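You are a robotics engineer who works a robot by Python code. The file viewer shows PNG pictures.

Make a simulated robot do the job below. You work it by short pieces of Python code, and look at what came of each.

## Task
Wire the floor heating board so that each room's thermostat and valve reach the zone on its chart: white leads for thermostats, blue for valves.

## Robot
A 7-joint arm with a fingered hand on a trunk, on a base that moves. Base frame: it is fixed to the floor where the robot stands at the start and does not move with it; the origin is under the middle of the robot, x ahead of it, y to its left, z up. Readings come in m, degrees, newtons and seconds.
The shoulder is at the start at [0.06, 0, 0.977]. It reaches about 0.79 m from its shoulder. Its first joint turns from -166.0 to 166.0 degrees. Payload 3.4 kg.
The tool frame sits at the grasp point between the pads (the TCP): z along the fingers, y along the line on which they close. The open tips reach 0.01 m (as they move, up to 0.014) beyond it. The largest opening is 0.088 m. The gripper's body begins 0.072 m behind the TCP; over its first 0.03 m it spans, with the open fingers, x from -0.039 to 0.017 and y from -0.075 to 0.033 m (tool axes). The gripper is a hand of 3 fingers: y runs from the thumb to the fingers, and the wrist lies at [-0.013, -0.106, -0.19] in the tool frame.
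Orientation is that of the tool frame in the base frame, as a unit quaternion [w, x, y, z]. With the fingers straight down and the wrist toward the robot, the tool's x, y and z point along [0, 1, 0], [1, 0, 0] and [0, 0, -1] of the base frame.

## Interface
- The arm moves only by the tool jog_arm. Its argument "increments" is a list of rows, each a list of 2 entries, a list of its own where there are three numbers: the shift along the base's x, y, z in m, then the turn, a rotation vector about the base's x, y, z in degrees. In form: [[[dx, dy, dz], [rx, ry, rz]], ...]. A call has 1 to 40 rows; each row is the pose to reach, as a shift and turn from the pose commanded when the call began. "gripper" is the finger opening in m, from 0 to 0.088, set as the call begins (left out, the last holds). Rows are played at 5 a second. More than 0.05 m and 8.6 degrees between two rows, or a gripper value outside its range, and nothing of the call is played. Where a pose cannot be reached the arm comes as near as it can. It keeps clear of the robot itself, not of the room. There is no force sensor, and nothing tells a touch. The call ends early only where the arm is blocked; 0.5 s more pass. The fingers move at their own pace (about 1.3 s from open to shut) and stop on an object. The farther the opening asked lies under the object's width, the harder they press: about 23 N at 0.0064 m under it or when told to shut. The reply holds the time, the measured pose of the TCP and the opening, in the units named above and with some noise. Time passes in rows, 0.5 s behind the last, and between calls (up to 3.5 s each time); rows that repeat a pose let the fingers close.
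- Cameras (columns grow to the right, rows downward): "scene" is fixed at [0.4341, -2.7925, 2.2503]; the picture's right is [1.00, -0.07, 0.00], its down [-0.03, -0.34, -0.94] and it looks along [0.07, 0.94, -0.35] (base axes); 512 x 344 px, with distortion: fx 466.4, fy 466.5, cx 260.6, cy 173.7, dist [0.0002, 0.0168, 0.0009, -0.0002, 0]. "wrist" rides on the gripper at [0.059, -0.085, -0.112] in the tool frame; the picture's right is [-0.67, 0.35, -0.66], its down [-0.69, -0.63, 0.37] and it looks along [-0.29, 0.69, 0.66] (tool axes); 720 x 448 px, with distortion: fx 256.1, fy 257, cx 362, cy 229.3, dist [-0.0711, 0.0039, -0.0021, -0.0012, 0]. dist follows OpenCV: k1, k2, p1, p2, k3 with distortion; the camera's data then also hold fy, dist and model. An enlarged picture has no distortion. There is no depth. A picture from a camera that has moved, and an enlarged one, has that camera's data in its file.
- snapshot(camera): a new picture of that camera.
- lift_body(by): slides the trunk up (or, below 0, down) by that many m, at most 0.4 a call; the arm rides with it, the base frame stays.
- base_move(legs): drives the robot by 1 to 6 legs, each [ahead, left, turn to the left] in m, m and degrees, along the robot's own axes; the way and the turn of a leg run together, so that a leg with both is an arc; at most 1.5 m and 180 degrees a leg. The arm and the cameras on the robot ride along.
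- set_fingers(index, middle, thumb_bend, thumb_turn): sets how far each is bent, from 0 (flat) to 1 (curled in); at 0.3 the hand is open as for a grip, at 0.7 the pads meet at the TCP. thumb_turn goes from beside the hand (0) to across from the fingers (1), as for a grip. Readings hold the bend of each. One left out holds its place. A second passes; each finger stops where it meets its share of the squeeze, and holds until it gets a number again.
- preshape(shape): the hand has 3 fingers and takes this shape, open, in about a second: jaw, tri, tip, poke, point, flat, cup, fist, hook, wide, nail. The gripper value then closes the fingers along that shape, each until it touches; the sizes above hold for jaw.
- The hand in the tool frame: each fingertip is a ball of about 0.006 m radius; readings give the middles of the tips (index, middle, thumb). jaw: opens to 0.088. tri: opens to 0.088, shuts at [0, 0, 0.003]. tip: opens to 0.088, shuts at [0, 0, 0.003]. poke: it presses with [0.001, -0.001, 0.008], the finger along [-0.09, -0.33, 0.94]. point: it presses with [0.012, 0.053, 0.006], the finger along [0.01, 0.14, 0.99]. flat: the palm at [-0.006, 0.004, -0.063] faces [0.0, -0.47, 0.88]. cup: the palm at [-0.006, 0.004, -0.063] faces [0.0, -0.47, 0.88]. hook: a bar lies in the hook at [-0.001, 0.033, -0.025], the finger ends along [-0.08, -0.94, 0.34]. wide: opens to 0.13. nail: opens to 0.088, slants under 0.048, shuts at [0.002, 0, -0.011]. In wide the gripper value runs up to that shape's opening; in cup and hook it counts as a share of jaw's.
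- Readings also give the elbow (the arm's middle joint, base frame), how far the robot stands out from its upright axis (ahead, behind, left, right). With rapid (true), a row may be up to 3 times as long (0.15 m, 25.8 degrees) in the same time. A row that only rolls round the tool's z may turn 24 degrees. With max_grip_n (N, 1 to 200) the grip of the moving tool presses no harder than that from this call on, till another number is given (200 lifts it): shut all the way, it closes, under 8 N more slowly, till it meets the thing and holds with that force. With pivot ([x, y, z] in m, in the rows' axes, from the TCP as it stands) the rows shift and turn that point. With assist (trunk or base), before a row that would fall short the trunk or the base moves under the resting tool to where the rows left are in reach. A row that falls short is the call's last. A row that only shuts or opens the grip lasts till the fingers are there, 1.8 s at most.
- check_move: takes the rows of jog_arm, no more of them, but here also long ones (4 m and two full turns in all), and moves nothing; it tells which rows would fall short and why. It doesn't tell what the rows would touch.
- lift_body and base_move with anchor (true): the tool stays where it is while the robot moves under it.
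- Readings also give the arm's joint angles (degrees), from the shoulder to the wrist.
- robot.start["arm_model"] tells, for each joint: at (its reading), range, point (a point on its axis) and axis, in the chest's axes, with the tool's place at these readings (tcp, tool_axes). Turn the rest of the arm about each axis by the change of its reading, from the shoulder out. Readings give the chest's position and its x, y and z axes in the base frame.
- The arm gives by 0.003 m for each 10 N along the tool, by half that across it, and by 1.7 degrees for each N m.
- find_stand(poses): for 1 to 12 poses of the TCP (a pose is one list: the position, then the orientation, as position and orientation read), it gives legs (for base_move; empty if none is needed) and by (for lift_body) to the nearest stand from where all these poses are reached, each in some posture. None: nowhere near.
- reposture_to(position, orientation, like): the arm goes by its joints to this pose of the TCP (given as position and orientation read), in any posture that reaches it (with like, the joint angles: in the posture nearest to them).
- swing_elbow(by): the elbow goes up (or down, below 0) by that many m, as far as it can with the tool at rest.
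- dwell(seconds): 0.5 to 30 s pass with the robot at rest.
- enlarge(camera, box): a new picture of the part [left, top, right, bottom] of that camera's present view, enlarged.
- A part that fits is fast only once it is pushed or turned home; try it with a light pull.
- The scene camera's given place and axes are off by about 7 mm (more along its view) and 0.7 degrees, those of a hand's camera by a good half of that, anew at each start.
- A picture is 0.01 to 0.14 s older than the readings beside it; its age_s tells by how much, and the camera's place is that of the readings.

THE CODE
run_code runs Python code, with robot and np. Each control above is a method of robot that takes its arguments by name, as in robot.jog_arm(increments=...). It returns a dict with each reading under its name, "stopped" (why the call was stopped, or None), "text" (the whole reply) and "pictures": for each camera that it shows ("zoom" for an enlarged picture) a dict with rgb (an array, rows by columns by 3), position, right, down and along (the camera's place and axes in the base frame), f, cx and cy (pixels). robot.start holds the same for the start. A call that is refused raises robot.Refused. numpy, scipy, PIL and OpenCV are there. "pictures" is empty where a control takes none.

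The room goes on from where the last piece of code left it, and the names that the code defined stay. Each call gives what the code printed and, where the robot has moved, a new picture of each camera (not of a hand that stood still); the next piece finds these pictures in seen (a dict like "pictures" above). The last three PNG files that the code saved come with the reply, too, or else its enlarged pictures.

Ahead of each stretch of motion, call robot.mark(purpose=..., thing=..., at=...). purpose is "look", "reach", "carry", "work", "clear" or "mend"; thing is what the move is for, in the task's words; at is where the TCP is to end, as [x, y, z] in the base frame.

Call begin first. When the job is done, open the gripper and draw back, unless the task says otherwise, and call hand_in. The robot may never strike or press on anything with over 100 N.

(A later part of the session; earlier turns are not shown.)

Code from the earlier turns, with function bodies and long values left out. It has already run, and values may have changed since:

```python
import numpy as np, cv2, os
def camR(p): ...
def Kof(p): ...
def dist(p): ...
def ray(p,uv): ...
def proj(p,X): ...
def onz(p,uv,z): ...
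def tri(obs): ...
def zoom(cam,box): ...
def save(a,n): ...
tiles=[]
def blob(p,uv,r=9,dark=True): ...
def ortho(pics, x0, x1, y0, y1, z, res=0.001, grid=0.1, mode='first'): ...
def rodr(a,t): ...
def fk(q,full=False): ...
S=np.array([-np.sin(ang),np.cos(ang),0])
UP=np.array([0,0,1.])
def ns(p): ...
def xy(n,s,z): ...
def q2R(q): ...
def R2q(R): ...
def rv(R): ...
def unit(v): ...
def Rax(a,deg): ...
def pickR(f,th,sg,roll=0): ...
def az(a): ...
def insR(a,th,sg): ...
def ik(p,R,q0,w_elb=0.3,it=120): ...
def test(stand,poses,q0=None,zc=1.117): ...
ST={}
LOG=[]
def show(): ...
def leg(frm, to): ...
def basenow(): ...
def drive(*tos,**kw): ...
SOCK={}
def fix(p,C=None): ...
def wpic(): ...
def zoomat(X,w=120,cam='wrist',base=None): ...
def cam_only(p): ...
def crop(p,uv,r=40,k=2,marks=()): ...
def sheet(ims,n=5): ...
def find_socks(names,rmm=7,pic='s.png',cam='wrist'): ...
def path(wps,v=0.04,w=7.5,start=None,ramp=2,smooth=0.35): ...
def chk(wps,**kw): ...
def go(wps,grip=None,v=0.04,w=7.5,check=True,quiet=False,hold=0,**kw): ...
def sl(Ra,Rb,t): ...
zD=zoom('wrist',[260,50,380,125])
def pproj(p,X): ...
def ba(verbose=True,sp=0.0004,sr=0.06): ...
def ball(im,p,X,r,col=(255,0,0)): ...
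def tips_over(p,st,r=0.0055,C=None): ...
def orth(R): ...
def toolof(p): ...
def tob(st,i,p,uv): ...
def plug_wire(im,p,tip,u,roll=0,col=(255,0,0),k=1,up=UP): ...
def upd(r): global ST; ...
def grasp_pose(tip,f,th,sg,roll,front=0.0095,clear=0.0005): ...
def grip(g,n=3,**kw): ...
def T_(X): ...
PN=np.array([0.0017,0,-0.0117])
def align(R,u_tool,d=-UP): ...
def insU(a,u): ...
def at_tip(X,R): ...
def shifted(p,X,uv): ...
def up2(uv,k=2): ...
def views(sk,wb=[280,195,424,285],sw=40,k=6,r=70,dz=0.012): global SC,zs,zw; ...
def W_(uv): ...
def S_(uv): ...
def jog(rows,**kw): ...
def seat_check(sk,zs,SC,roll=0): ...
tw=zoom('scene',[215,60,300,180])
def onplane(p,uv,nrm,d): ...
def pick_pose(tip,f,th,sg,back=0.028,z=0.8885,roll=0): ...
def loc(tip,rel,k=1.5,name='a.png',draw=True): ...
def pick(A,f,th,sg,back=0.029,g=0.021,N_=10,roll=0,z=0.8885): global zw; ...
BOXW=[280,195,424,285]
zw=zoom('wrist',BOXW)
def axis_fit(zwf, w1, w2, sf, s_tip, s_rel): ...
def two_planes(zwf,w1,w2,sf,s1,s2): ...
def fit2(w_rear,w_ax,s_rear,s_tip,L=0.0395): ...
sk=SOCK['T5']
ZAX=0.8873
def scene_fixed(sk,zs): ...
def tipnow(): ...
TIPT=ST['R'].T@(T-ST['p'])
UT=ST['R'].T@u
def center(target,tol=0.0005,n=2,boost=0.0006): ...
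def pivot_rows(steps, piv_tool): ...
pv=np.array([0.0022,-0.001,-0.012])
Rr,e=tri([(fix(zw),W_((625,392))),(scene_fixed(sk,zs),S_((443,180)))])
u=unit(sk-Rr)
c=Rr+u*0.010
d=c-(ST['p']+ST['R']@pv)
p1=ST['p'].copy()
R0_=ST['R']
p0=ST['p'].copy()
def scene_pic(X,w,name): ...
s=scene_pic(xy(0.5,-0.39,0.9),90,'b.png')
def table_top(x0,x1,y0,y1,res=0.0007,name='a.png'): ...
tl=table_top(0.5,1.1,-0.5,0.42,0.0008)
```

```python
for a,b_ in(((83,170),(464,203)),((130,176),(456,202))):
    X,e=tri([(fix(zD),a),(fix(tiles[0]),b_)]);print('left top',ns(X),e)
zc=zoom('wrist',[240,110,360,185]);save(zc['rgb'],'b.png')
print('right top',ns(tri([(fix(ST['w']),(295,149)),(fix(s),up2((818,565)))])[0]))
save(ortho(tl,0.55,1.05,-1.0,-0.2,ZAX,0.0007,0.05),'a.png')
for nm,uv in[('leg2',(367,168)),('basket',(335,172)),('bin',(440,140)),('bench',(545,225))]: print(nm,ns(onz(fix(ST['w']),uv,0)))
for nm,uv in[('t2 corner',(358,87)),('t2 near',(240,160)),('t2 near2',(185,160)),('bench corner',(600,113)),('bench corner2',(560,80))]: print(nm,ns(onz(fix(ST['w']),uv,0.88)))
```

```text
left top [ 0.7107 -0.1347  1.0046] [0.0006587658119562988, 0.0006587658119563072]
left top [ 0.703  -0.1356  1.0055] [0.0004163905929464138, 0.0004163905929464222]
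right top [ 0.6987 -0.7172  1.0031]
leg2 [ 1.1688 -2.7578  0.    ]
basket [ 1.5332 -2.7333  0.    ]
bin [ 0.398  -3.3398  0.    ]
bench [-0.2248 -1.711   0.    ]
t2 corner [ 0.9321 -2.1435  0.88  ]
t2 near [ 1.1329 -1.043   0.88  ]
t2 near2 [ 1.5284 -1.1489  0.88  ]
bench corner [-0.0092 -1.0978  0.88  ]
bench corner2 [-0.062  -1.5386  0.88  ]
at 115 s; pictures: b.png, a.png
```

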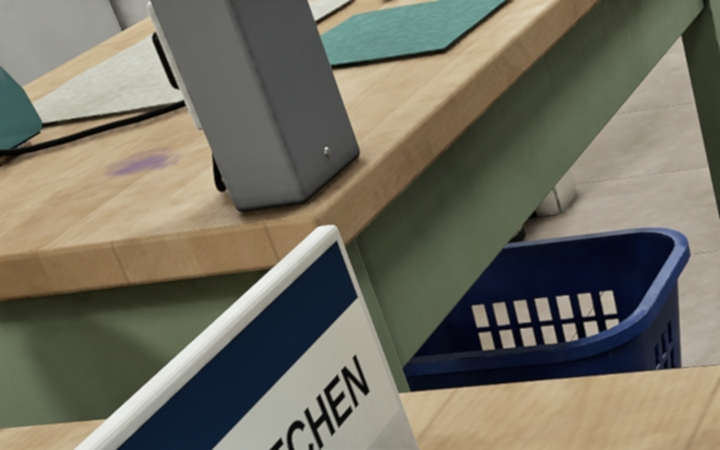

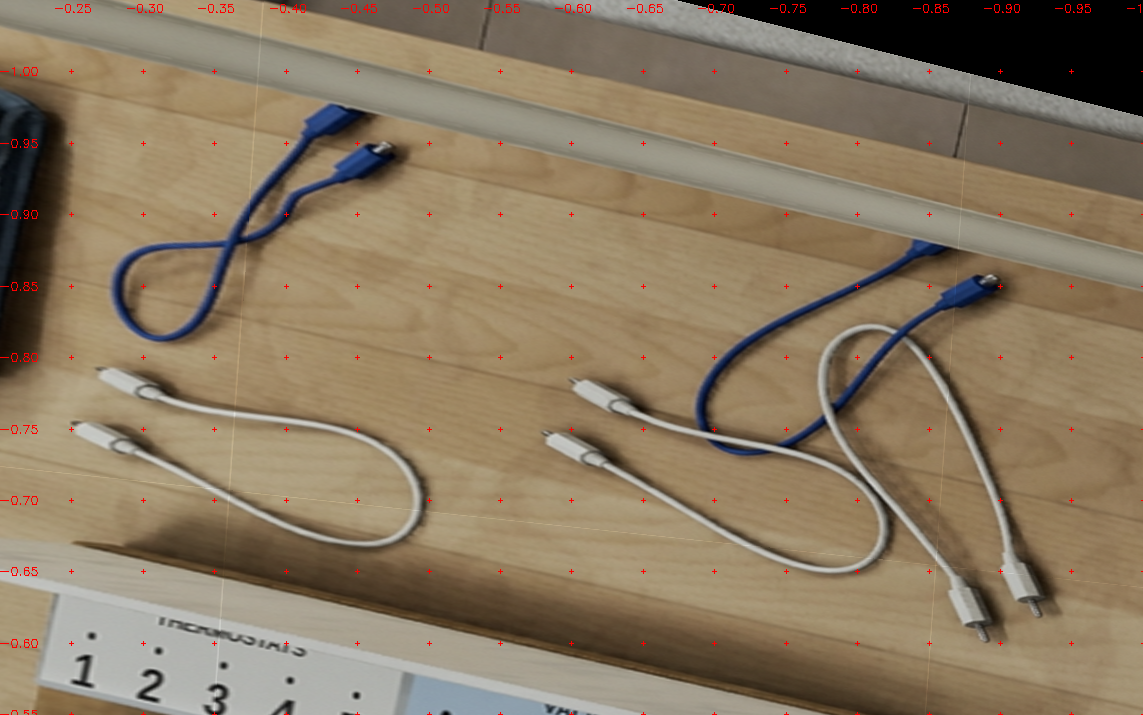

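```python
print([(i,l['time_s']) for i,l in enumerate(LOG) if i<22])
w31=LOG[12]['w'];save(cv2.resize(w31['rgb'][300:448,340:560],None,fx=4,fy=4,interpolation=cv2.INTER_CUBIC),'a.png')
def line2(p1,a1,b1,p2,a2,b2):
    n1=np.cross(ray(p1,a1)[1],ray(p1,b1)[1]);n2=np.cross(ray(p2,a2)[1],ray(p2,b2)[1]);d=unit(np.cross(n1,n2))
    X=np.linalg.solve(np.array([n1,n2,S]),[n1@p1['position'],n2@p2['position'],-0.4]);return ns(X),ns(d)
twf=fix(tw)
print(line2(fix(w31),(415,447),(515,378),twf,up2((710,332)),up2((808,45))))
print(line2(fix(w31),(490,447),(527,415),twf,up2((503,323)),up2((690,43))))
wa=LOG[2]['w'];wb=ST['w']
save(np.vstack([cv2.resize(wa['rgb'][0:224,280:640],None,fx=2.5,fy=2.5),cv2.resize(wb['rgb'][0:224,360:720],None,fx=2.5,fy=2.5)]),'b.png')
```

```text
[(0, 0.0), (1, 1.7), (2, 6.6), (3, 8.3), (4, 9.7), (5, 11.5), (6, 12.4), (7, 14.5), (8, 16.6), (9, 18.3), (10, 20.6), (11, 25.9), (12, 29.9), (13, 39.8), (14, 43.8), (15, 45.7), (16, 46.9), (17, 48.4), (18, 49.5), (19, 51.2), (20, 54.3), (21, 56.9)]
(array([ 0.9021, -0.4   ,  1.8603]), array([0.1183, 0.9203, 0.3728]))
(array([ 0.2937, -0.4   ,  1.1194]), array([0.416 , 0.6491, 0.6369]))
Traceback (most recent call last):
  File "code69", line 10, in <module>
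    wa=LOG[2]['w'];wb=ST['w']
       ~~~~~~^^^^^
KeyError: 'w'
at 115 s; pictures: a.png
```

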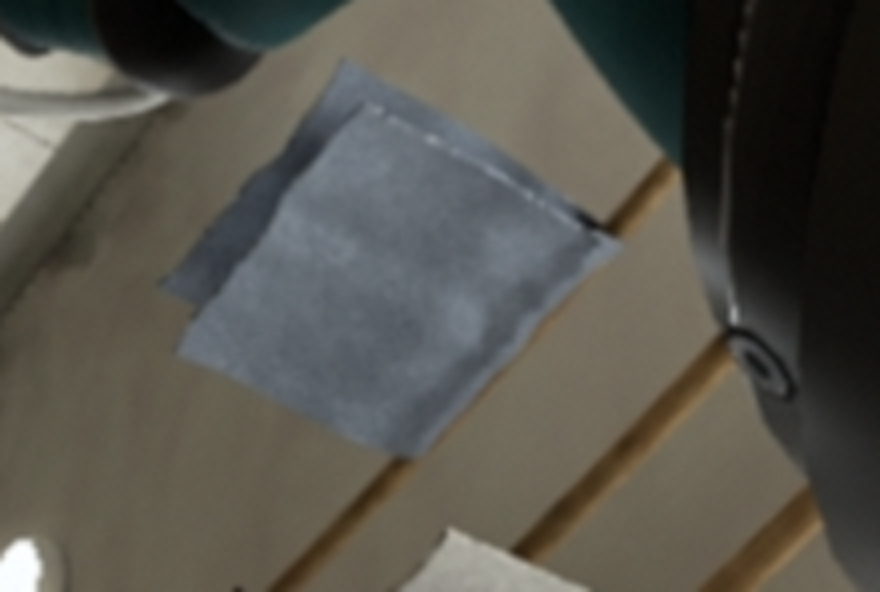

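```python
def rail(p1,a,p2,b):
    n1=np.cross(ray(p1,a)[1],S);n2=np.cross(ray(p2,b)[1],S);return ns(np.linalg.solve(np.array([n1,n2,S]),[n1@p1['position'],n2@p2['position'],-0.4]))
c4=lambda u:(340+(u[0]+.5)/4-.5,300+(u[1]+.5)/4-.5)
for a,b_ in(((640,200),(912,390)),((340,525),(930,80)),((700,372),(710,332)),((560,515),(808,45)),((760,548),(503,323))): print(rail(fix(w31),c4(a),twf,up2(b_)))
print('gray corner',[ (ns(tri([(fix(w31),c4((450,530))),(twf,up2(b_))])[0]).round(2),tri([(fix(w31),c4((450,530))),(twf,up2(b_))])[1][0].__round__(3)) for b_ in((497,535),(443,668),(425,555))])
wa=LOG[3]['w'];wb=ST['w']
save(np.vstack([cv2.resize(wa['rgb'][0:224,280:640],None,fx=2.5,fy=2.5),cv2.resize(wb['rgb'][0:224,360:720],None,fx=2.5,fy=2.5)]),'b.png')
```

```text
[ 1.0246 -0.4     1.8477]
[ 1.038  -0.4     1.8607]
[ 0.9019 -0.4     1.8716]
[ 0.9132 -0.4     1.886 ]
[ 0.6283 -0.4     1.6337]
gray corner [(array([ 0.71, -0.59,  1.59]), 0.001), (array([ 0.63, -0.51,  1.47]), 0.027), (array([ 0.65, -0.55,  1.55]), 0.014)]
at 115 s; pictures: b.png
```

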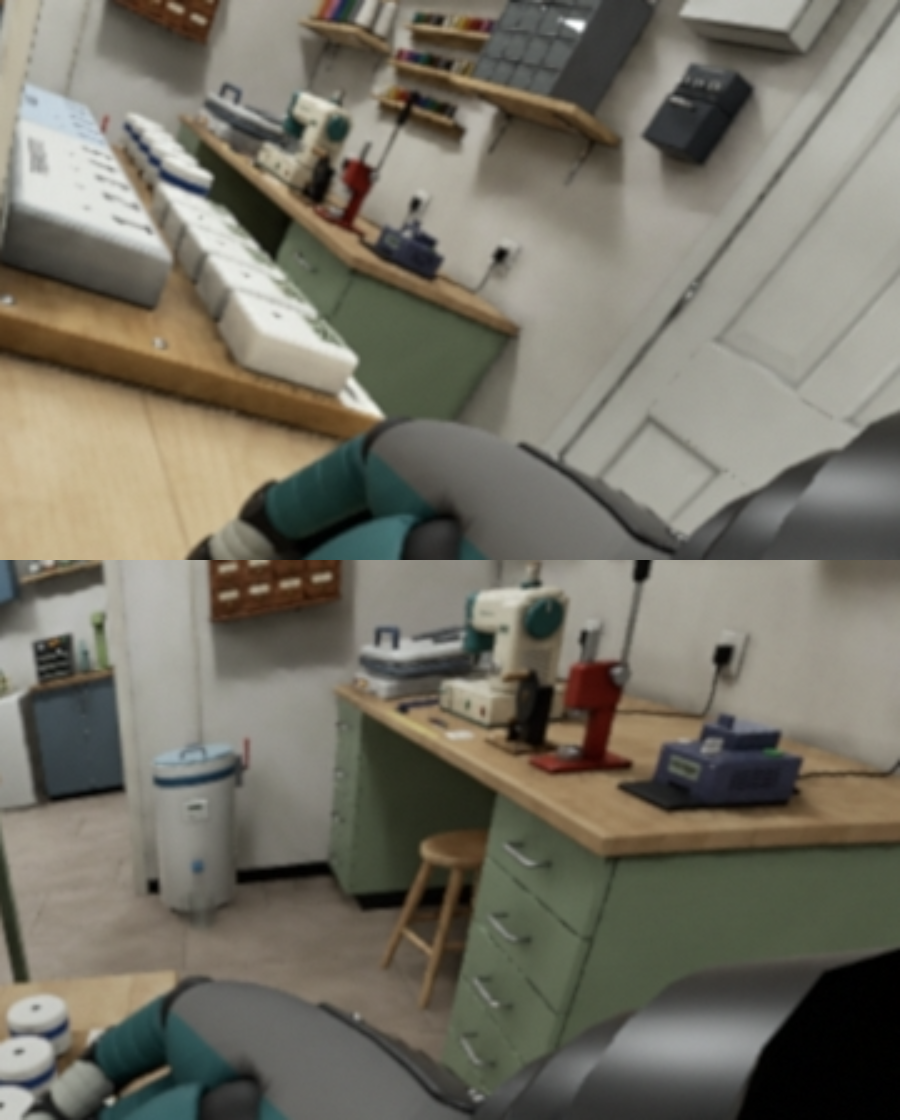

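```python
print('bench',ns(tri([(fix(wa),(420.8,107.2)),(fix(wb),(602,112))])[0]))
for uv,s_ in[((343,640),-0.85),((443,668),-0.85),((538,473),-0.25),((572,405),0.02)]: print(uv,ns(onplane(twf,up2(uv),S,s_)).round(2))
tipW4=np.array([0.748,-0.583,ZAX]);fW4=unit([0.5,0.865,0])
pg,Rg=pick_pose(tipW4,fW4,5,1);print(ns(pg),ns(fW4))
Ri=insR(45,5,1)
for zc in(0.977,1.117):
  for st in[(0.2,-0.45,0),(0.2,-0.55,0)]:
    print(zc,st);test(st,[('pick',pg,Rg),('lift',xy(0.82,-0.47,1.42),Ri)],q0=[20,50,20,70,0,50,0],zc=zc)
```

```text
bench [-0.2236 -1.4695  0.7582]
(343, 640) [ 0.63 -0.85  1.59]
(443, 668) [ 0.7  -0.85  1.57]
(538, 473) [ 0.69 -0.25  1.54]
(572, 405) [0.69 0.02 1.54]
[ 0.8455 -0.4391  0.8767] [0.3062 0.952  0.    ]
0.977 (0.2, -0.45, 0)
pick [ -2.  36.  -0.  80. -16.  29.  33.] err 0.0000 0.0 elbow [ 0.44 -0.44  1.17] wrist [ 0.74 -0.43  1.06]
lift [  4.  27.  31.  22. -44.  50. -69.] err 0.0151 0.3 elbow [ 0.4  -0.44  1.2 ] wrist [ 0.61 -0.41  1.43]
0.977 (0.2, -0.55, 0)
pick [-16.  39.  -3.  75. -24.  34.  49.] err 0.0000 0.0 elbow [ 0.44 -0.5   1.16] wrist [ 0.74 -0.43  1.06]
lift [-20.  36.  17.   5. -51.  58. -64.] err 0.0280 0.9 elbow [ 0.43 -0.48  1.17] wrist [ 0.6  -0.42  1.42]
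1.117 (0.2, -0.45, 0)
pick [ -8.  52.  -9.  82. -15.  11.  38.] err 0.0000 0.0 elbow [ 0.49 -0.42  1.25] wrist [ 0.74 -0.43  1.06]
lift [-47.   5. -44.  79. -42.  16. -42.] err 0.0000 0.0 elbow [ 0.31 -0.43  1.37] wrist [ 0.61 -0.41  1.45]
1.117 (0.2, -0.55, 0)
pick [-22.  55. -13.  76. -24.  17.  58.] err 0.0000 0.0 elbow [ 0.48 -0.47  1.24] wrist [ 0.74 -0.43  1.06]
lift [-45.  10. -28.  72. -60.  29. -23.] err 0.0000 0.0 elbow [ 0.33 -0.51  1.37] wrist [ 0.61 -0.41  1.45]
at 115 s; pictures: none, as the robot has not moved
```

```python
robot.mark(purpose='reach',thing='third white lead',at=pg.tolist())
r=upd(robot.lift_body(by=0.135));show()
r=drive((0.19,-0.47,0))
wp=[(xy(0.86,-0.45,1.08),sl(ST['R'],Rg,0.8)),(pg+[0,0,0.06],Rg)]
c=chk(wp+[(pg,Rg)])
if c['text'].startswith('every'):
    r=go(wp,grip=0.021)
    zw=zoomat(tipW4-fW4*0.025,120);save(cv2.resize(zw['rgb'],None,fx=1.5,fy=1.5,interpolation=cv2.INTER_CUBIC),'a.png')
```

```text
t 117.2 stop None tcp ns [ 0.4893 -0.3853  1.1746] gap 0.023 q [26.3, 49.0, 70.1, 76.6, 70.1, -88.1, -16.0] elbow [ 0.09 -0.44  1.27] base [-0.168 -0.377] -0.2
  tips [[0.0017, 0.0168, -0.011], [-0.0068, -0.0029, -0.0401], [0.0015, -0.0164, -0.0123]] bend [0.71, 0.93, 0.5, 1.0] out [0.663, 0.276, 0.28, 0.267]
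t 119.7 stop None tcp ns [ 0.8567 -0.4792  1.1761] gap 0.023 q [26.3, 48.9, 70.2, 76.6, 70.2, -88.2, -16.2] elbow [ 0.46 -0.53  1.27] base [ 0.201 -0.474] 0.0
  tips [[0.0017, 0.0168, -0.011], [-0.0068, -0.0029, -0.0401], [0.0015, -0.0164, -0.0123]] bend [0.71, 0.93, 0.5, 1.0] out [0.662, 0.277, 0.28, 0.267]
18 every row is in reach
fingertips at the last pose, as now bent (base frame): [[0.751, -0.615, 0.888], [0.728, -0.615, 0.916], [0.721, -0.598, 0.889]]
t 123.4 stop None tcp ns [ 0.8484 -0.4388  0.9362] gap 0.022 q [36.1, 68.5, 68.8, 80.8, 81.1, -52.6, -107.6] elbow [ 0.47 -0.59  1.2 ] base [ 0.201 -0.474] 0.0
  tips [[0.0017, 0.0168, -0.011], [-0.0068, -0.0029, -0.0401], [0.0015, -0.0164, -0.0123]] bend [0.71, 0.93, 0.5, 1.0] out [0.7, 0.277, 0.28, 0.267]
  err mm [ 2.9  0.3 -0.5] deg [ 0.03 -0.01  0.15] rows 16
at 123 s; pictures: scene, wrist, a.png
```

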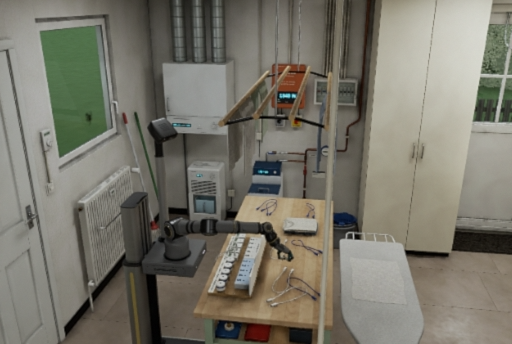

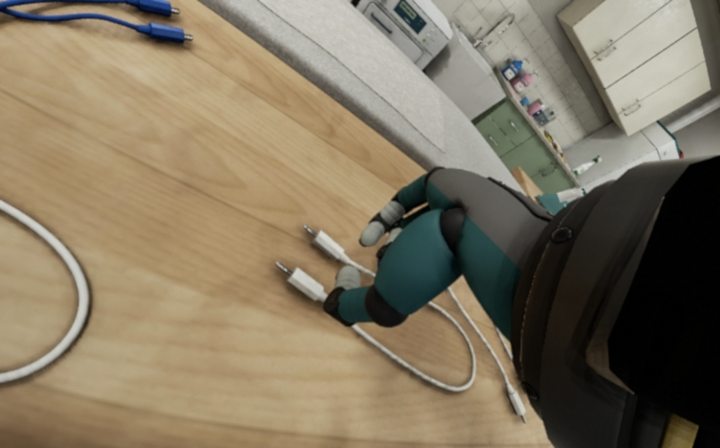

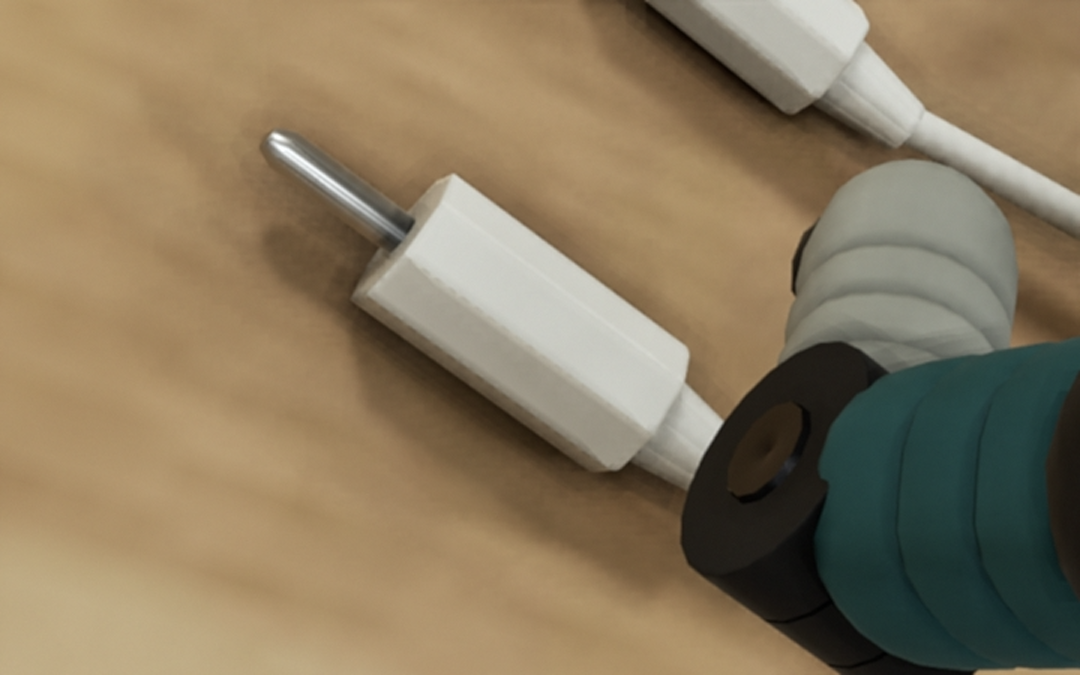

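```python
A,f=loc((266,138),(645,410),name='c.png')
pg,Rg=pick_pose(A,f,5,1,0.031,0.8865)
def armpts(p,R,q0=None):
    b=ST['robot x, y, heading'];Rc=Rax(UP,b[2]);q=np.radians(ST['joint angles'] if q0 is None else q0)
    pp,RR=fk(np.radians(ST['joint angles']));pc=ST['p']-Rc@pp
    q,e,er,_=ik(Rc.T@(p-pc),Rc.T@R,q,0,40);pp,RR,ps,ax=fk(q,True);return q,e,ps@Rc.T+pc,ax@Rc.T
def cyl(c,a,r,h0,h1):
    e1=unit(np.cross(a,[0.3,0.4,0.8]));e2=np.cross(a,e1);t=np.linspace(0,2*np.pi,36)
    return np.concatenate([c+a*h+r*(np.outer(np.cos(t),e1)+np.outer(np.sin(t),e2)) for h in np.linspace(h0,h1,14)])
def chart_clear(p,R,q0=None):
    q,e,ps,ax=armpts(p,R,q0);ha=R@[0,0.6,0.8];w=ps[5];out={}
    for nm,P in dict(drum=cyl(w,ax[5],0.036,-0.046,0.046),link7=cyl(w,ha,0.036,0.02,0.106),fore=cyl(w,ax[4],0.038,-0.28,-0.03),cam=p+(np.array([0.058,-0.101,-0.124])+0.02*np.array([unit(v) for v in np.random.RandomState(0).randn(80,3)]))@R.T).items():
        Q=ns(P);dn=np.maximum(np.abs(Q[:,0]-(0.707+(Q[:,1]+0.135)*0.0075))-0.004,0);ds=np.maximum(np.maximum(Q[:,1]+0.135,-0.718-Q[:,1]),0);dz=np.maximum(Q[:,2]-1.005,0)
        out[nm]=round(float(np.sqrt(dn**2+ds**2+dz**2).min())*1000)
    print('q',np.degrees(q).round(0),'err',round(e,4),'clear mm',out)
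chart_clear(pg,Rg)
s=scene_pic(xy(0.72,-0.44,1.05),80,'b.png')
```

```text
tip [ 0.8536 -0.4074  0.8873] len 39.0 f [0.2642 0.9645 0.    ]
q [  35.   73.   63.   81.   75.  -46. -104.] err 0.0 clear mm {'drum': 5, 'link7': 20, 'fore': 34, 'cam': 33}
at 124 s; pictures: c.png, b.png
```

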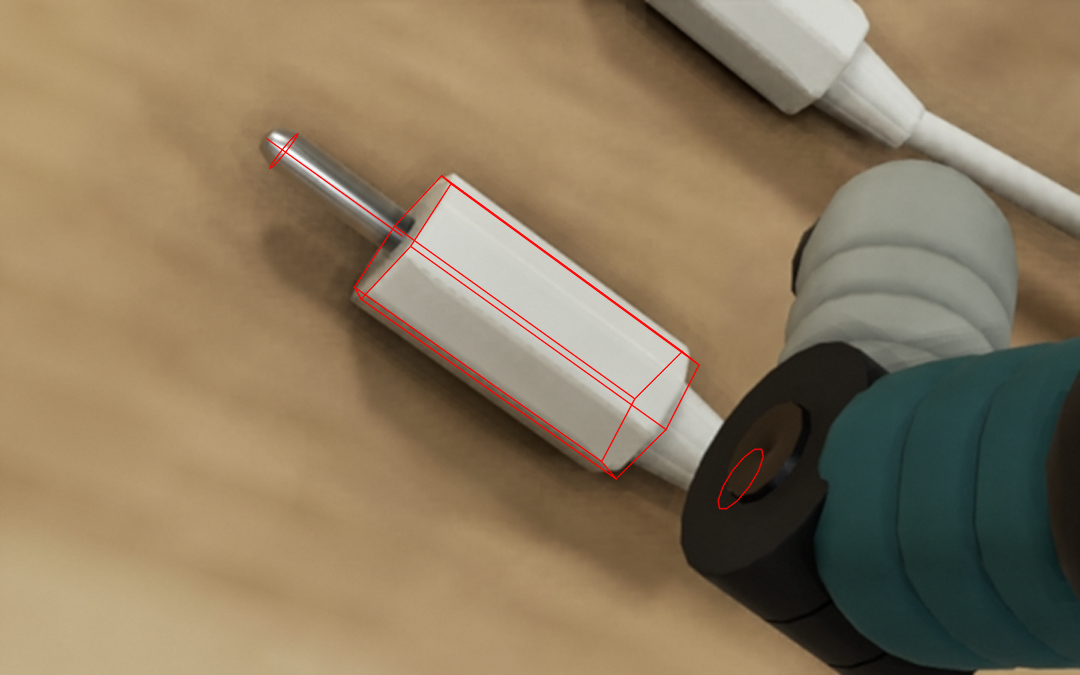

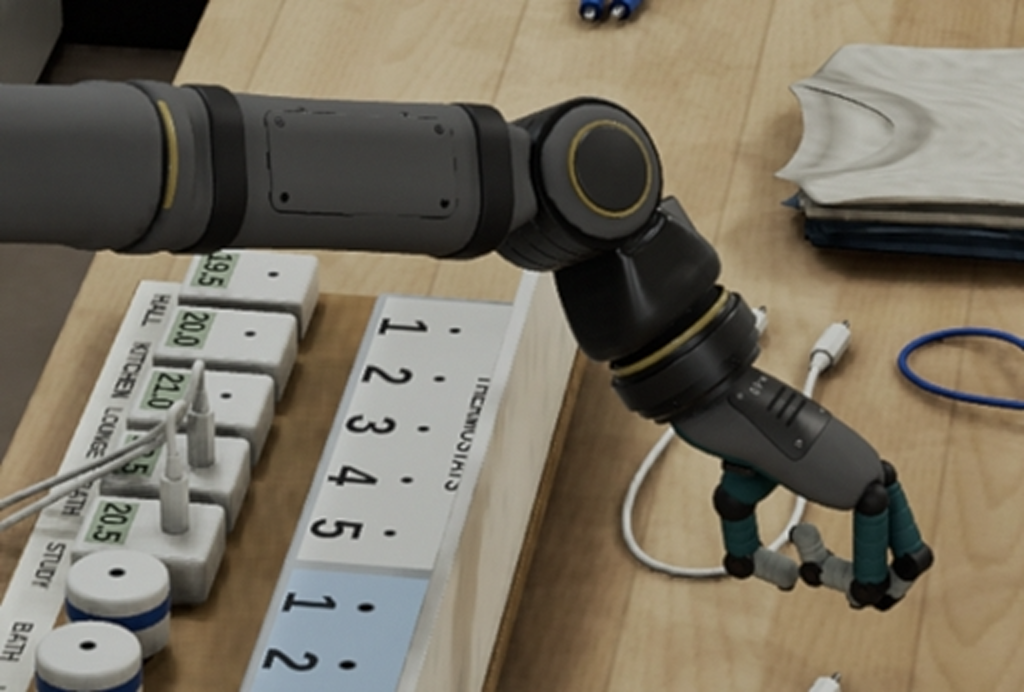

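```python
def pick(A,f,th,sg,back=0.031,g=0.021,N_=10,roll=0,z=0.8862,lift=0.03):
    global zw,UT,TIPT
    pg,Rg=pick_pose(A,f,th,sg,back,z,roll)
    go([(pg+[0,0,0.016],Rg),(pg,Rg)],v=0.018,grip=g)
    zw=zoom('wrist',BOXW);im0=zw['rgb'];print('pinch z',(ST['p']+ST['R']@PN)[2])
    grip(0.0,1,max_grip_n=N_);print('pinch z',(ST['p']+ST['R']@PN)[2])
    zw=zoom('wrist',BOXW);save(cv2.resize(zw['rgb'],None,fx=1.5,fy=1.5,interpolation=cv2.INTER_CUBIC),'a.png');save(im0,'b.png')
    UT=ST['R'].T@f;TIPT=PN+UT*back
pick(A,f,5,1)
```

```text
t 125.5 stop None tcp ns [ 0.8433 -0.4375  0.8757] gap 0.022 q [35.1, 74.3, 64.1, 81.3, 73.4, -47.3, -103.4] elbow [ 0.49 -0.59  1.17] base [ 0.201 -0.474] 0.0
  tips [[0.0017, 0.0168, -0.011], [-0.0068, -0.0029, -0.0401], [0.0015, -0.0164, -0.0123]] bend [0.71, 0.93, 0.5, 1.0] out [0.696, 0.277, 0.28, 0.267]
  err mm [-1.9  0.5  1.3] deg [-0.   -0.08 -0.3 ] rows 6
pinch z 0.8874917421277254
t 127.2 stop None tcp ns [ 0.8431 -0.4375  0.8756] gap 0.0089 q [35.2, 74.3, 64.1, 81.4, 73.4, -47.3, -103.3] elbow [ 0.48 -0.59  1.17] base [ 0.201 -0.474] 0.0
  tips [[0.0031, 0.0091, -0.011], [-0.0071, -0.0033, -0.0465], [0.0016, -0.0115, -0.0121]] bend [0.74, 0.98, 0.5, 1.0] out [0.69, 0.277, 0.28, 0.267]
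pinch z 0.8873665896654133
at 127 s; pictures: scene, wrist, a.png, b.png
```

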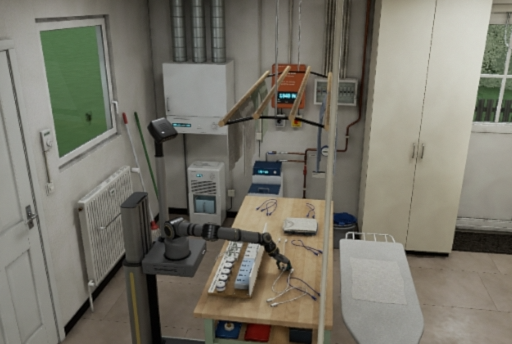

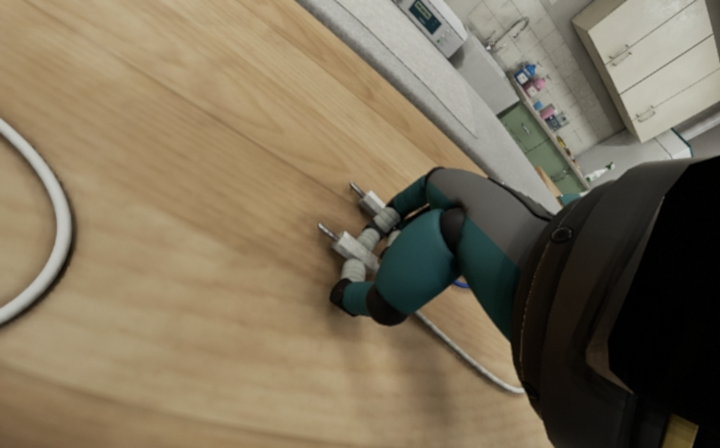

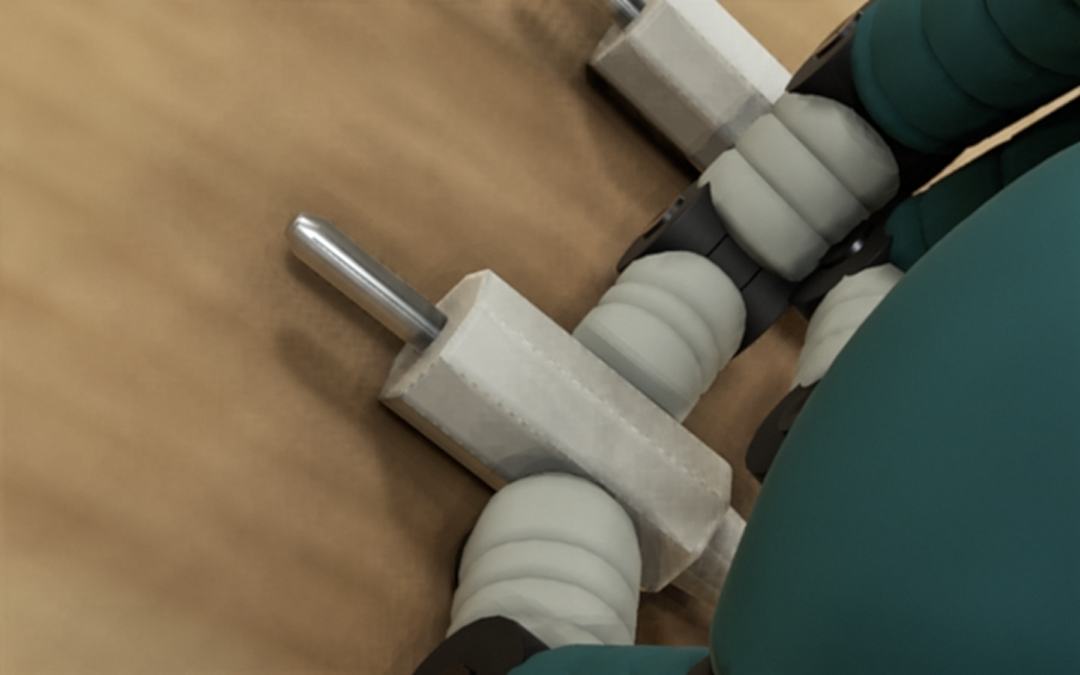

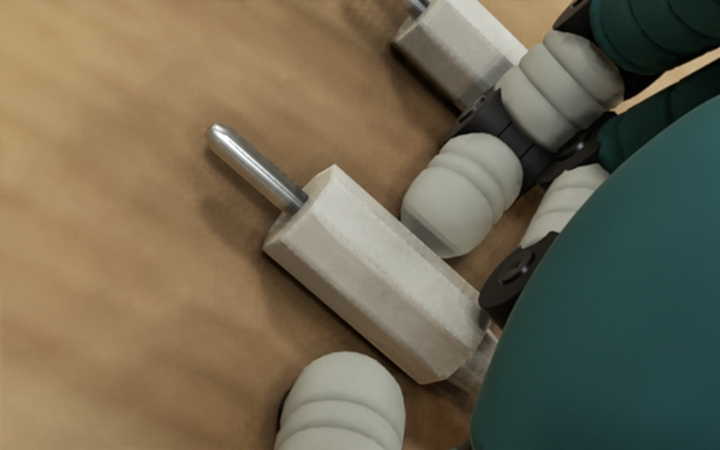

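```python
sk=SOCK['T3']
robot.mark(purpose='carry',thing='third white lead',at=(sk+[0,0,0.02]).tolist())
Ri=insU(50,UT);R0_=ST['R'];p0=ST['p'].copy()
r=go([(p0+[0,0,0.04],R0_),(xy(0.85,-0.45,1.10),sl(R0_,Ri,0.3)),(xy(0.81,-0.48,1.42),Ri)])
s=scene_pic(xy(0.8,-0.48,1.2),170,'b.png')
zw=zoom('wrist',BOXW);save(zw['rgb'],'a.png')
```

```text
Traceback (most recent call last):
  File "code75", line 5, in <module>
    r=go([(p0+[0,0,0.04],R0_),(xy(0.85,-0.45,1.10),sl(R0_,Ri,0.3)),(xy(0.81,-0.48,1.42),Ri)])
  File "code14", line 7, in go
    if not c['text'].startswith('every row is in reach'): raise RuntimeError('CHECK: '+c['text'])
                                                          ^^^^^^^^^^^^^^^^^^^^^^^^^^^^^^^^^^^^^^^
RuntimeError: CHECK: would fall short: row 14, 15, 16, 17, 18 (row 14: joint 7 at its end (1 is at the shoulder); short by 0.021 m and 4.0 degrees; another posture of the arm reaches the last pose; with assist the robot looks for a place from which the rows are in reach)
fingertips at the last pose, as now bent (base frame): [[0.694, -0.626, 1.417], [0.667, -0.602, 1.43], [0.675, -0.635, 1.418]]
at 127 s; pictures: scene, wrist
```

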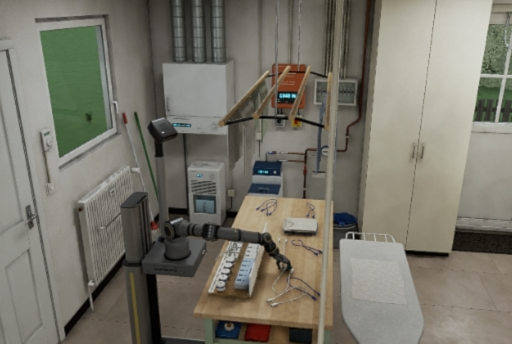

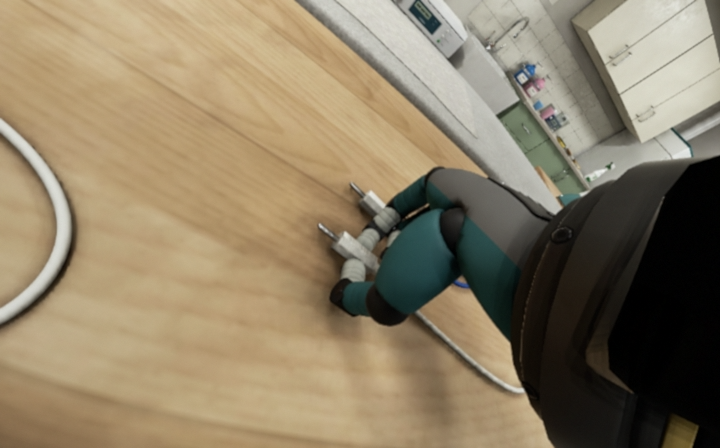

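```python
def rows_of(wps): return [[(np.array(a)-ST['p']).tolist(),np.degrees(rv(b@ST['R'].T)).tolist()] for a,b in wps]
def ok(wps,tail=()):
    rows=path(wps)+rows_of(tail)
    if len(rows)>40: rows=rows[::2][:38-len(tail)]+[rows[-1-len(tail)]]+rows_of(tail)
    t=robot.check_move(increments=rows)['text'];return t.startswith('every'),t.split('\n')[0][:150]
import itertools
shift=xy(0.201+0.22,-0.474+0.25,0)
res=[]
for hh,hm,zm,fr in itertools.product((50,),(-10,10,30,50,70),(1.15,1.3),(0.3,0.6,1.0)):
    Ri=insU(hh,UT);Rm=sl(R0_,insU(hm,UT),fr)
    wp=[(p0+[0,0,0.04],R0_),(xy(0.84,-0.46,zm),Rm),(xy(0.81,-0.48,1.42),Ri)]
    tail=[(xy(0.39,-0.26,1.1)+shift,Ri),(sk+[0,0,0.02]+shift,Ri)]
    o_,t=ok(wp,tail);print(hh,hm,zm,fr,o_,'' if o_ else t[:110])
```

```text
50 -10 1.15 0.3 False would fall short: row 14, 15, 16, 17, 18, 19, 20 (row 14: joint 7 at its end (1 is at the shoulder); short by 
50 -10 1.15 0.6 True 
50 -10 1.15 1.0 True 
50 -10 1.3 0.3 False would fall short: row 14, 15, 16, 17, 18, 19, 20, 21, 22, 23 (row 14: joint 7 at its end (1 is at the shoulder
50 -10 1.3 0.6 False would fall short: row 12, 13, 14, 15, 16, 17, 18, 19, 20, 21, 22 (row 12: joint 7 at its end (1 is at the shou
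50 -10 1.3 1.0 True 
50 10 1.15 0.3 False would fall short: row 14, 15, 16, 17, 18, 19, 20 (row 14: joint 7 at its end (1 is at the shoulder); short by 
50 10 1.15 0.6 True 
50 10 1.15 1.0 False would fall short: row 29 (row 29: the arm would meet the robot's body; short by 0.122 m and 0.0 degrees; anoth
50 10 1.3 0.3 False would fall short: row 14, 15, 16, 17, 18, 19, 20, 21, 22, 23 (row 14: joint 7 at its end (1 is at the shoulder
50 10 1.3 0.6 False would fall short: row 13, 14, 15, 16, 17, 18, 19, 20 (row 13: joint 7 at its end (1 is at the shoulder); short
50 10 1.3 1.0 True 
50 30 1.15 0.3 False would fall short: row 14, 15, 16, 17, 18, 19, 20 (row 14: joint 7 at its end (1 is at the shoulder); short by 
50 30 1.15 0.6 True 
50 30 1.15 1.0 False would fall short: row 27 (row 27: the arm would meet the robot's body; short by 0.122 m and 0.0 degrees; anoth
50 30 1.3 0.3 False would fall short: row 14, 15, 16, 17, 18, 19, 20, 21, 22, 23 (row 14: joint 7 at its end (1 is at the shoulder
50 30 1.3 0.6 False would fall short: row 13, 14, 15, 16, 17, 18, 19 (row 13: joint 7 at its end (1 is at the shoulder); short by 
50 30 1.3 1.0 True 
50 50 1.15 0.3 False would fall short: row 14, 15, 16, 17, 18, 19, 20 (row 14: joint 7 at its end (1 is at the shoulder); short by 
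50 50 1.15 0.6 False would fall short: row 16, 17, 18, 19, 20 (row 16: joint 7 at its end (1 is at the shoulder); short by 0.02 m a
50 50 1.15 1.0 True 
50 50 1.3 0.3 False would fall short: row 13, 14, 15, 16, 17, 18, 19, 20, 21, 22, 23, 24 (row 13: joint 7 at its end (1 is at the 
50 50 1.3 0.6 False would fall short: row 13, 14, 15, 16, 17, 18, 19, 20 (row 13: joint 7 at its end (1 is at the shoulder); short
50 50 1.3 1.0 False would fall short: row 17, 18, 19, 20, 21 (row 17: joint 7 at its end (1 is at the shoulder); short by 0.006 m 
50 70 1.15 0.3 False would fall short: row 14, 15, 16, 17, 18, 19, 20 (row 14: joint 7 at its end (1 is at the shoulder); short by 
50 70 1.15 0.6 False would fall short: row 15, 16, 17, 18, 19 (row 15: joint 7 at its end (1 is at the shoulder); short by 0.017 m 
50 70 1.15 1.0 False would fall short: row 21, 22, 23, 24 (row 21: joint 7 at its end (1 is at the shoulder); short by 0.039 m and 
50 70 1.3 0.3 False would fall short: row 12, 13, 14, 15, 16, 17, 18, 19, 20, 21, 22, 23, 24 (row 12: joint 7 at its end (1 is at 
50 70 1.3 0.6 False would fall short: row 13, 14, 15, 16, 17, 18, 19, 20, 21 (row 13: joint 7 at its end (1 is at the shoulder); s
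50 70 1.3 1.0 False would fall short: row 16, 17, 18, 19, 20 (row 16: joint 7 at its end (1 is at the shoulder); short by 0.02 m a
at 131 s; pictures: scene, wrist
```

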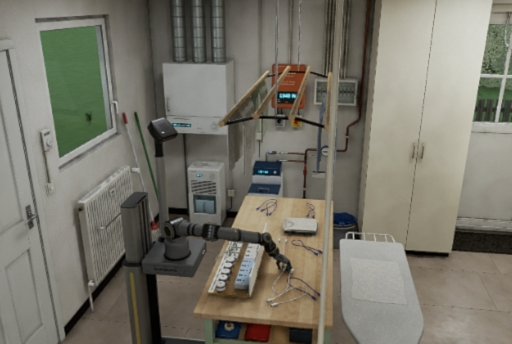

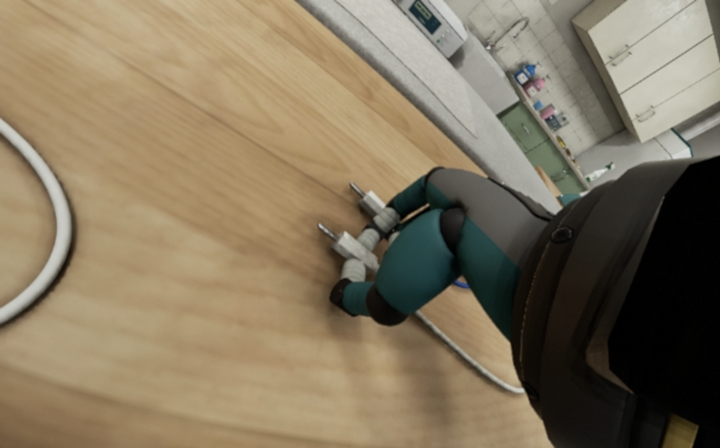

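```python
Ri=insU(50,UT);Rm=sl(R0_,insU(30,UT),0.6)
r=go([(p0+[0,0,0.04],R0_),(xy(0.84,-0.46,1.15),Rm),(xy(0.81,-0.48,1.42),Ri)])
s=scene_pic(xy(0.8,-0.48,1.2),170,'b.png')
zw=zoom('wrist',BOXW);save(zw['rgb'],'a.png')
```

```text
t 138.6 stop None tcp ns [ 0.8206 -0.4719  1.3305] gap 0.0079 q [47.6, 11.4, 67.0, 88.7, 89.5, -32.8, -173.2] elbow [ 0.33 -0.5   1.36] base [ 0.201 -0.474] 0.0
  tips [[0.0031, 0.0091, -0.011], [-0.007, -0.0022, -0.0489], [0.0035, -0.0108, -0.0114]] bend [0.74, 1.0, 0.5, 1.0] out [0.641, 0.277, 0.28, 0.267]
  err mm [ 10.6   8.1 -89.5] deg [10.96 -0.49 -1.35] rows 19
at 139 s; pictures: scene, wrist, b.png, a.png
```

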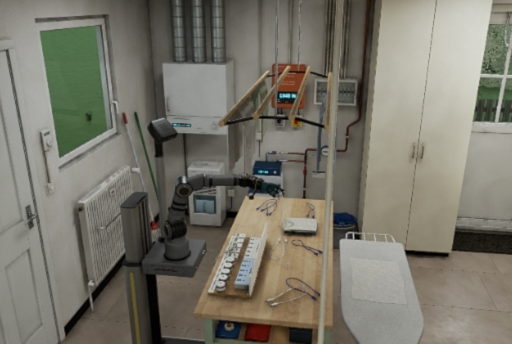

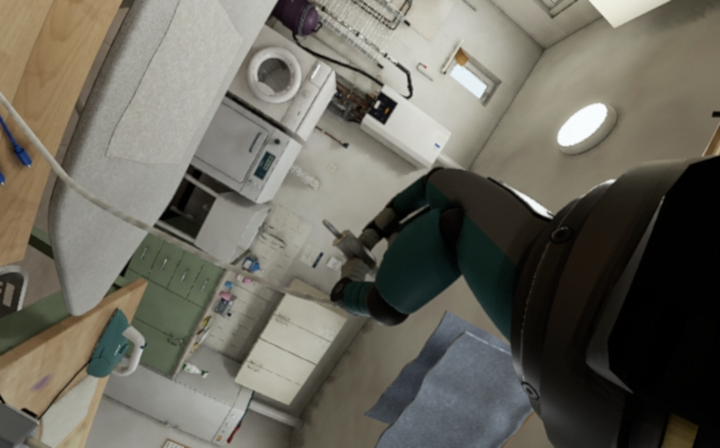

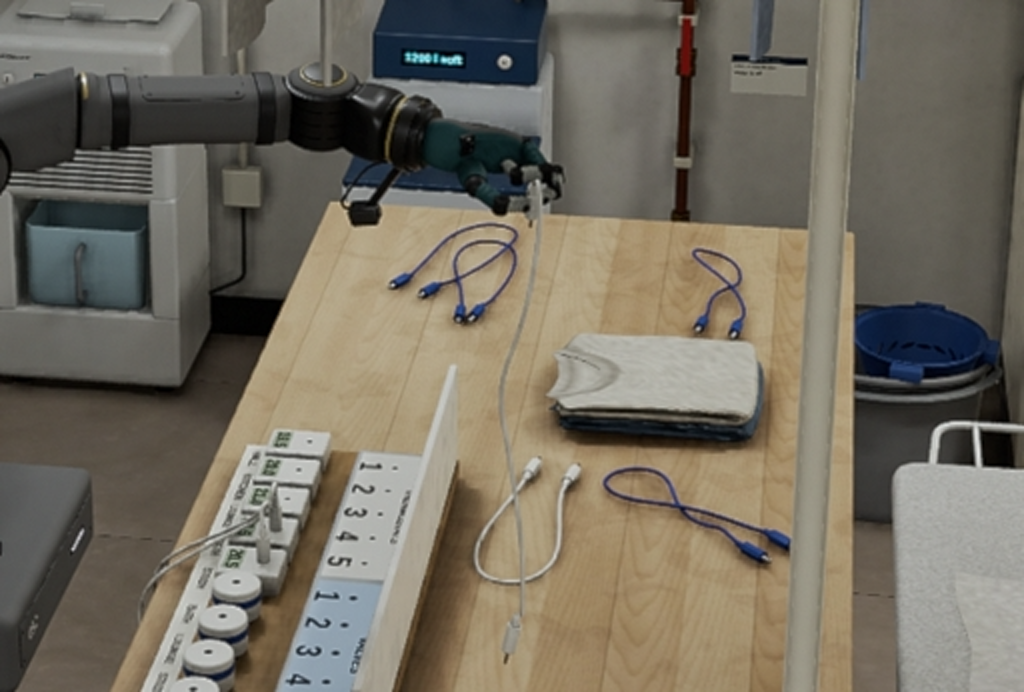

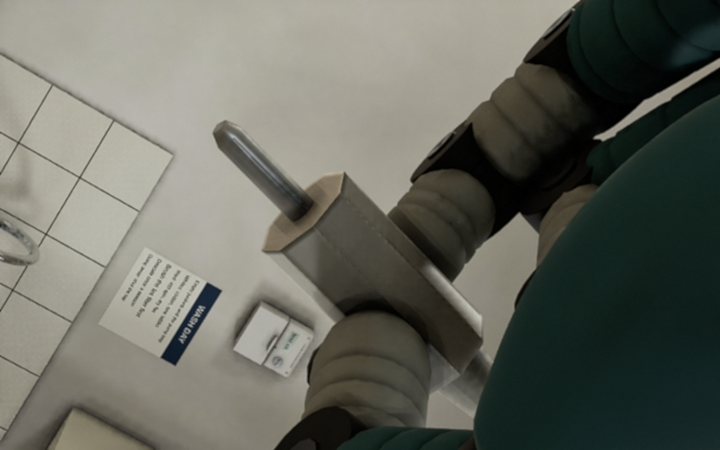

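```python
dv=unit([0.96,-0.55,-0.46]);Rl=align(insR(45,0,1),dv);pl=xy(0.80,-0.48,1.43)
for q0 in([47,11,67,88,-90,33,7],[0,0,0,70,0,-30,-90],[10,10,10,70,-90,33,0]):
    q,e,ps,ax=armpts(pl,Rl,q0);print(np.degrees(q).round(0),e,ns(ps[3]).round(2),ns(ps[5]).round(2))
def jpath(q1,n=8):
    q0=np.radians(ST['joint angles']);b=ST['robot x, y, heading'];Rc=Rax(UP,b[2]);pc=ST['p']-Rc@fk(q0)[0]
    for t in np.linspace(0,1,n):
        p,R=fk(q0+(q1-q0)*t);print(round(t,2),ns(Rc@p+pc).round(2),'down in tool',((Rc@R).T@-UP).round(2))
q1=armpts(pl,Rl,[0,0,0,70,0,-30,-90])[0];jpath(q1)
```

```text
[  46.   11.   60.   99. -163.   56.   68.] 5.261019068567312e-16 [ 0.32 -0.5   1.36] [ 0.62 -0.42  1.32]
[  -4.    6.    5.   99.   19.  -54. -104.] 8.22668717966003e-17 [ 0.32 -0.46  1.37] [ 0.62 -0.42  1.32]
[   4.    6.   13.   99. -161.   54.   75.] 1.2653972470436706e-16 [ 0.32 -0.47  1.37] [ 0.62 -0.42  1.32]
0.0 [ 0.82 -0.47  1.33] down in tool [ 0.96 -0.1   0.25]
0.14 [ 0.82 -0.49  1.33] down in tool [ 0.98 -0.13  0.18]
0.29 [ 0.82 -0.5   1.34] down in tool [ 0.98 -0.17  0.09]
0.43 [ 0.82 -0.51  1.36] down in tool [ 0.97 -0.24 -0.  ]
0.57 [ 0.82 -0.51  1.37] down in tool [ 0.95 -0.31 -0.1 ]
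0.71 [ 0.81 -0.5   1.39] down in tool [ 0.91 -0.38 -0.2 ]
0.86 [ 0.81 -0.49  1.41] down in tool [ 0.85 -0.43 -0.29]
1.0 [ 0.8  -0.48  1.43] down in tool [ 0.8  -0.46 -0.38]
at 139 s; pictures: none, as the robot has not moved
```

```python
def repost(p,R,like):
    r=upd(robot.reposture_to(position=[float(x) for x in p],orientation=R2q(R),like=[float(x) for x in like]));show();print('  err',(ns(ST['p']-p)*1000).round(1));return r
r=repost(pl,Rl,np.degrees(q1))
s=scene_pic(xy(0.8,-0.48,1.22),170,'b.png')
zw=zoom('wrist',BOXW);save(zw['rgb'],'a.png')
```

```text
Traceback (most recent call last):
  File "code79", line 4, in <module>
    r=repost(pl,Rl,np.degrees(q1))
  File "code79", line 3, in repost
    r=upd(robot.reposture_to(position=[float(x) for x in p],orientation=R2q(R),like=[float(x) for x in like]));show();print('  err',(ns(ST['p']-p)*1000).round(1));return r
          ~~~~~~~~~~~~~~~~~~^^^^^^^^^^^^^^^^^^^^^^^^^^^^^^^^^^^^^^^^^^^^^^^^^^^^^^^^^^^^^^^^^^^^^^^^^^^^^^^^^
Refused: it found no way there; nothing moved
at 142 s; pictures: scene, wrist
```

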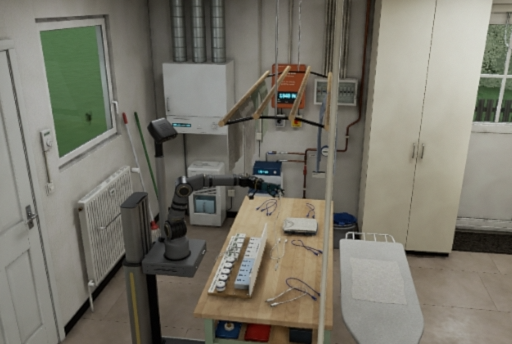

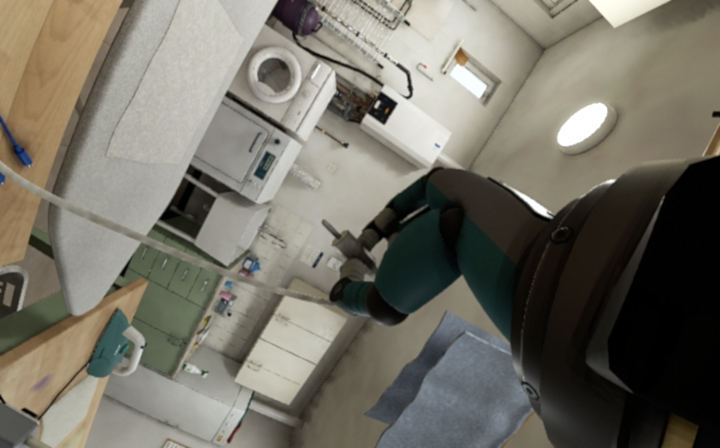

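```python
c=robot.check_move(increments=[[[0,0,0],[0,0,0]]]);print(c['text']);print((ST['p']+np.array(ST['fingertips'])@ST['R'].T).round(3))
def jwps(q1,n=6):
    q0=np.radians(ST['joint angles']);b=ST['robot x, y, heading'];Rc=Rax(UP,b[2]);p_,R_=fk(q0);Rc=ST['R']@R_.T;pc=ST['p']-Rc@p_
    return [(Rc@fk(q0+(q1-q0)*t)[0]+pc,Rc@fk(q0+(q1-q0)*t)[1]) for t in np.linspace(0,1,n+1)[1:]]
wp=jwps(q1,3);c=chk(wp)
```

```text
every row is in reach
fingertips at the last pose, as now bent (base frame): [[0.707, -0.623, 1.332], [0.68, -0.597, 1.35], [0.688, -0.631, 1.332]]
[[ 0.705 -0.62   1.331]
 [ 0.679 -0.596  1.349]
 [ 0.687 -0.629  1.329]]
9 every row is in reach
fingertips at the last pose, as now bent (base frame): [[0.685, -0.627, 1.429], [0.656, -0.6, 1.417], [0.67, -0.636, 1.42]]
at 146 s; pictures: scene, wrist
```

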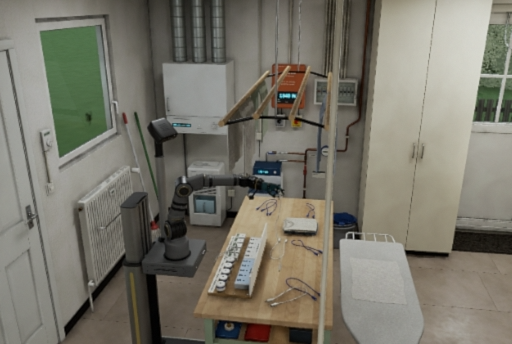

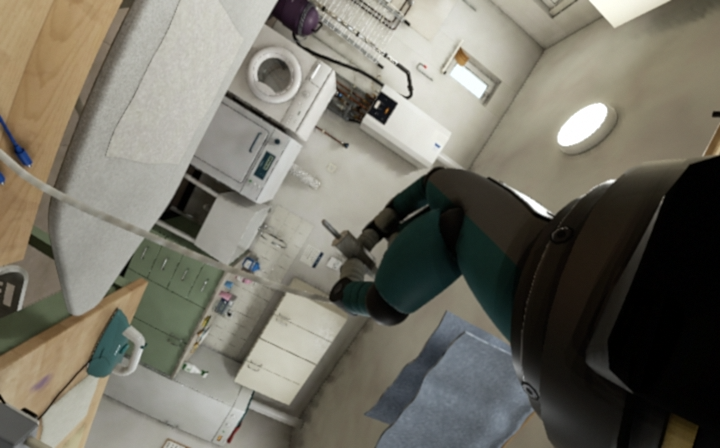

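```python
r=go(wp)
s=scene_pic(xy(0.8,-0.48,1.22),170,'b.png')
zw=zoom('wrist',BOXW);save(zw['rgb'],'a.png')
```

```text
t 152.4 stop None tcp ns [ 0.8004 -0.4825  1.4297] gap 0.0073 q [45.3, 10.6, 59.0, 99.1, 16.4, -56.2, -112.1] elbow [ 0.33 -0.5   1.36] base [ 0.201 -0.474] 0.0
  tips [[0.0033, 0.0078, -0.0115], [-0.007, -0.0022, -0.0489], [0.0018, -0.0117, -0.0124]] bend [0.74, 1.0, 0.5, 1.0] out [0.617, 0.277, 0.28, 0.267]
  err mm [ 0.4 -2.7 -0.3] deg [-0.29 -0.07 -0.13] rows 9
at 153 s; pictures: scene, wrist, b.png, a.png
```

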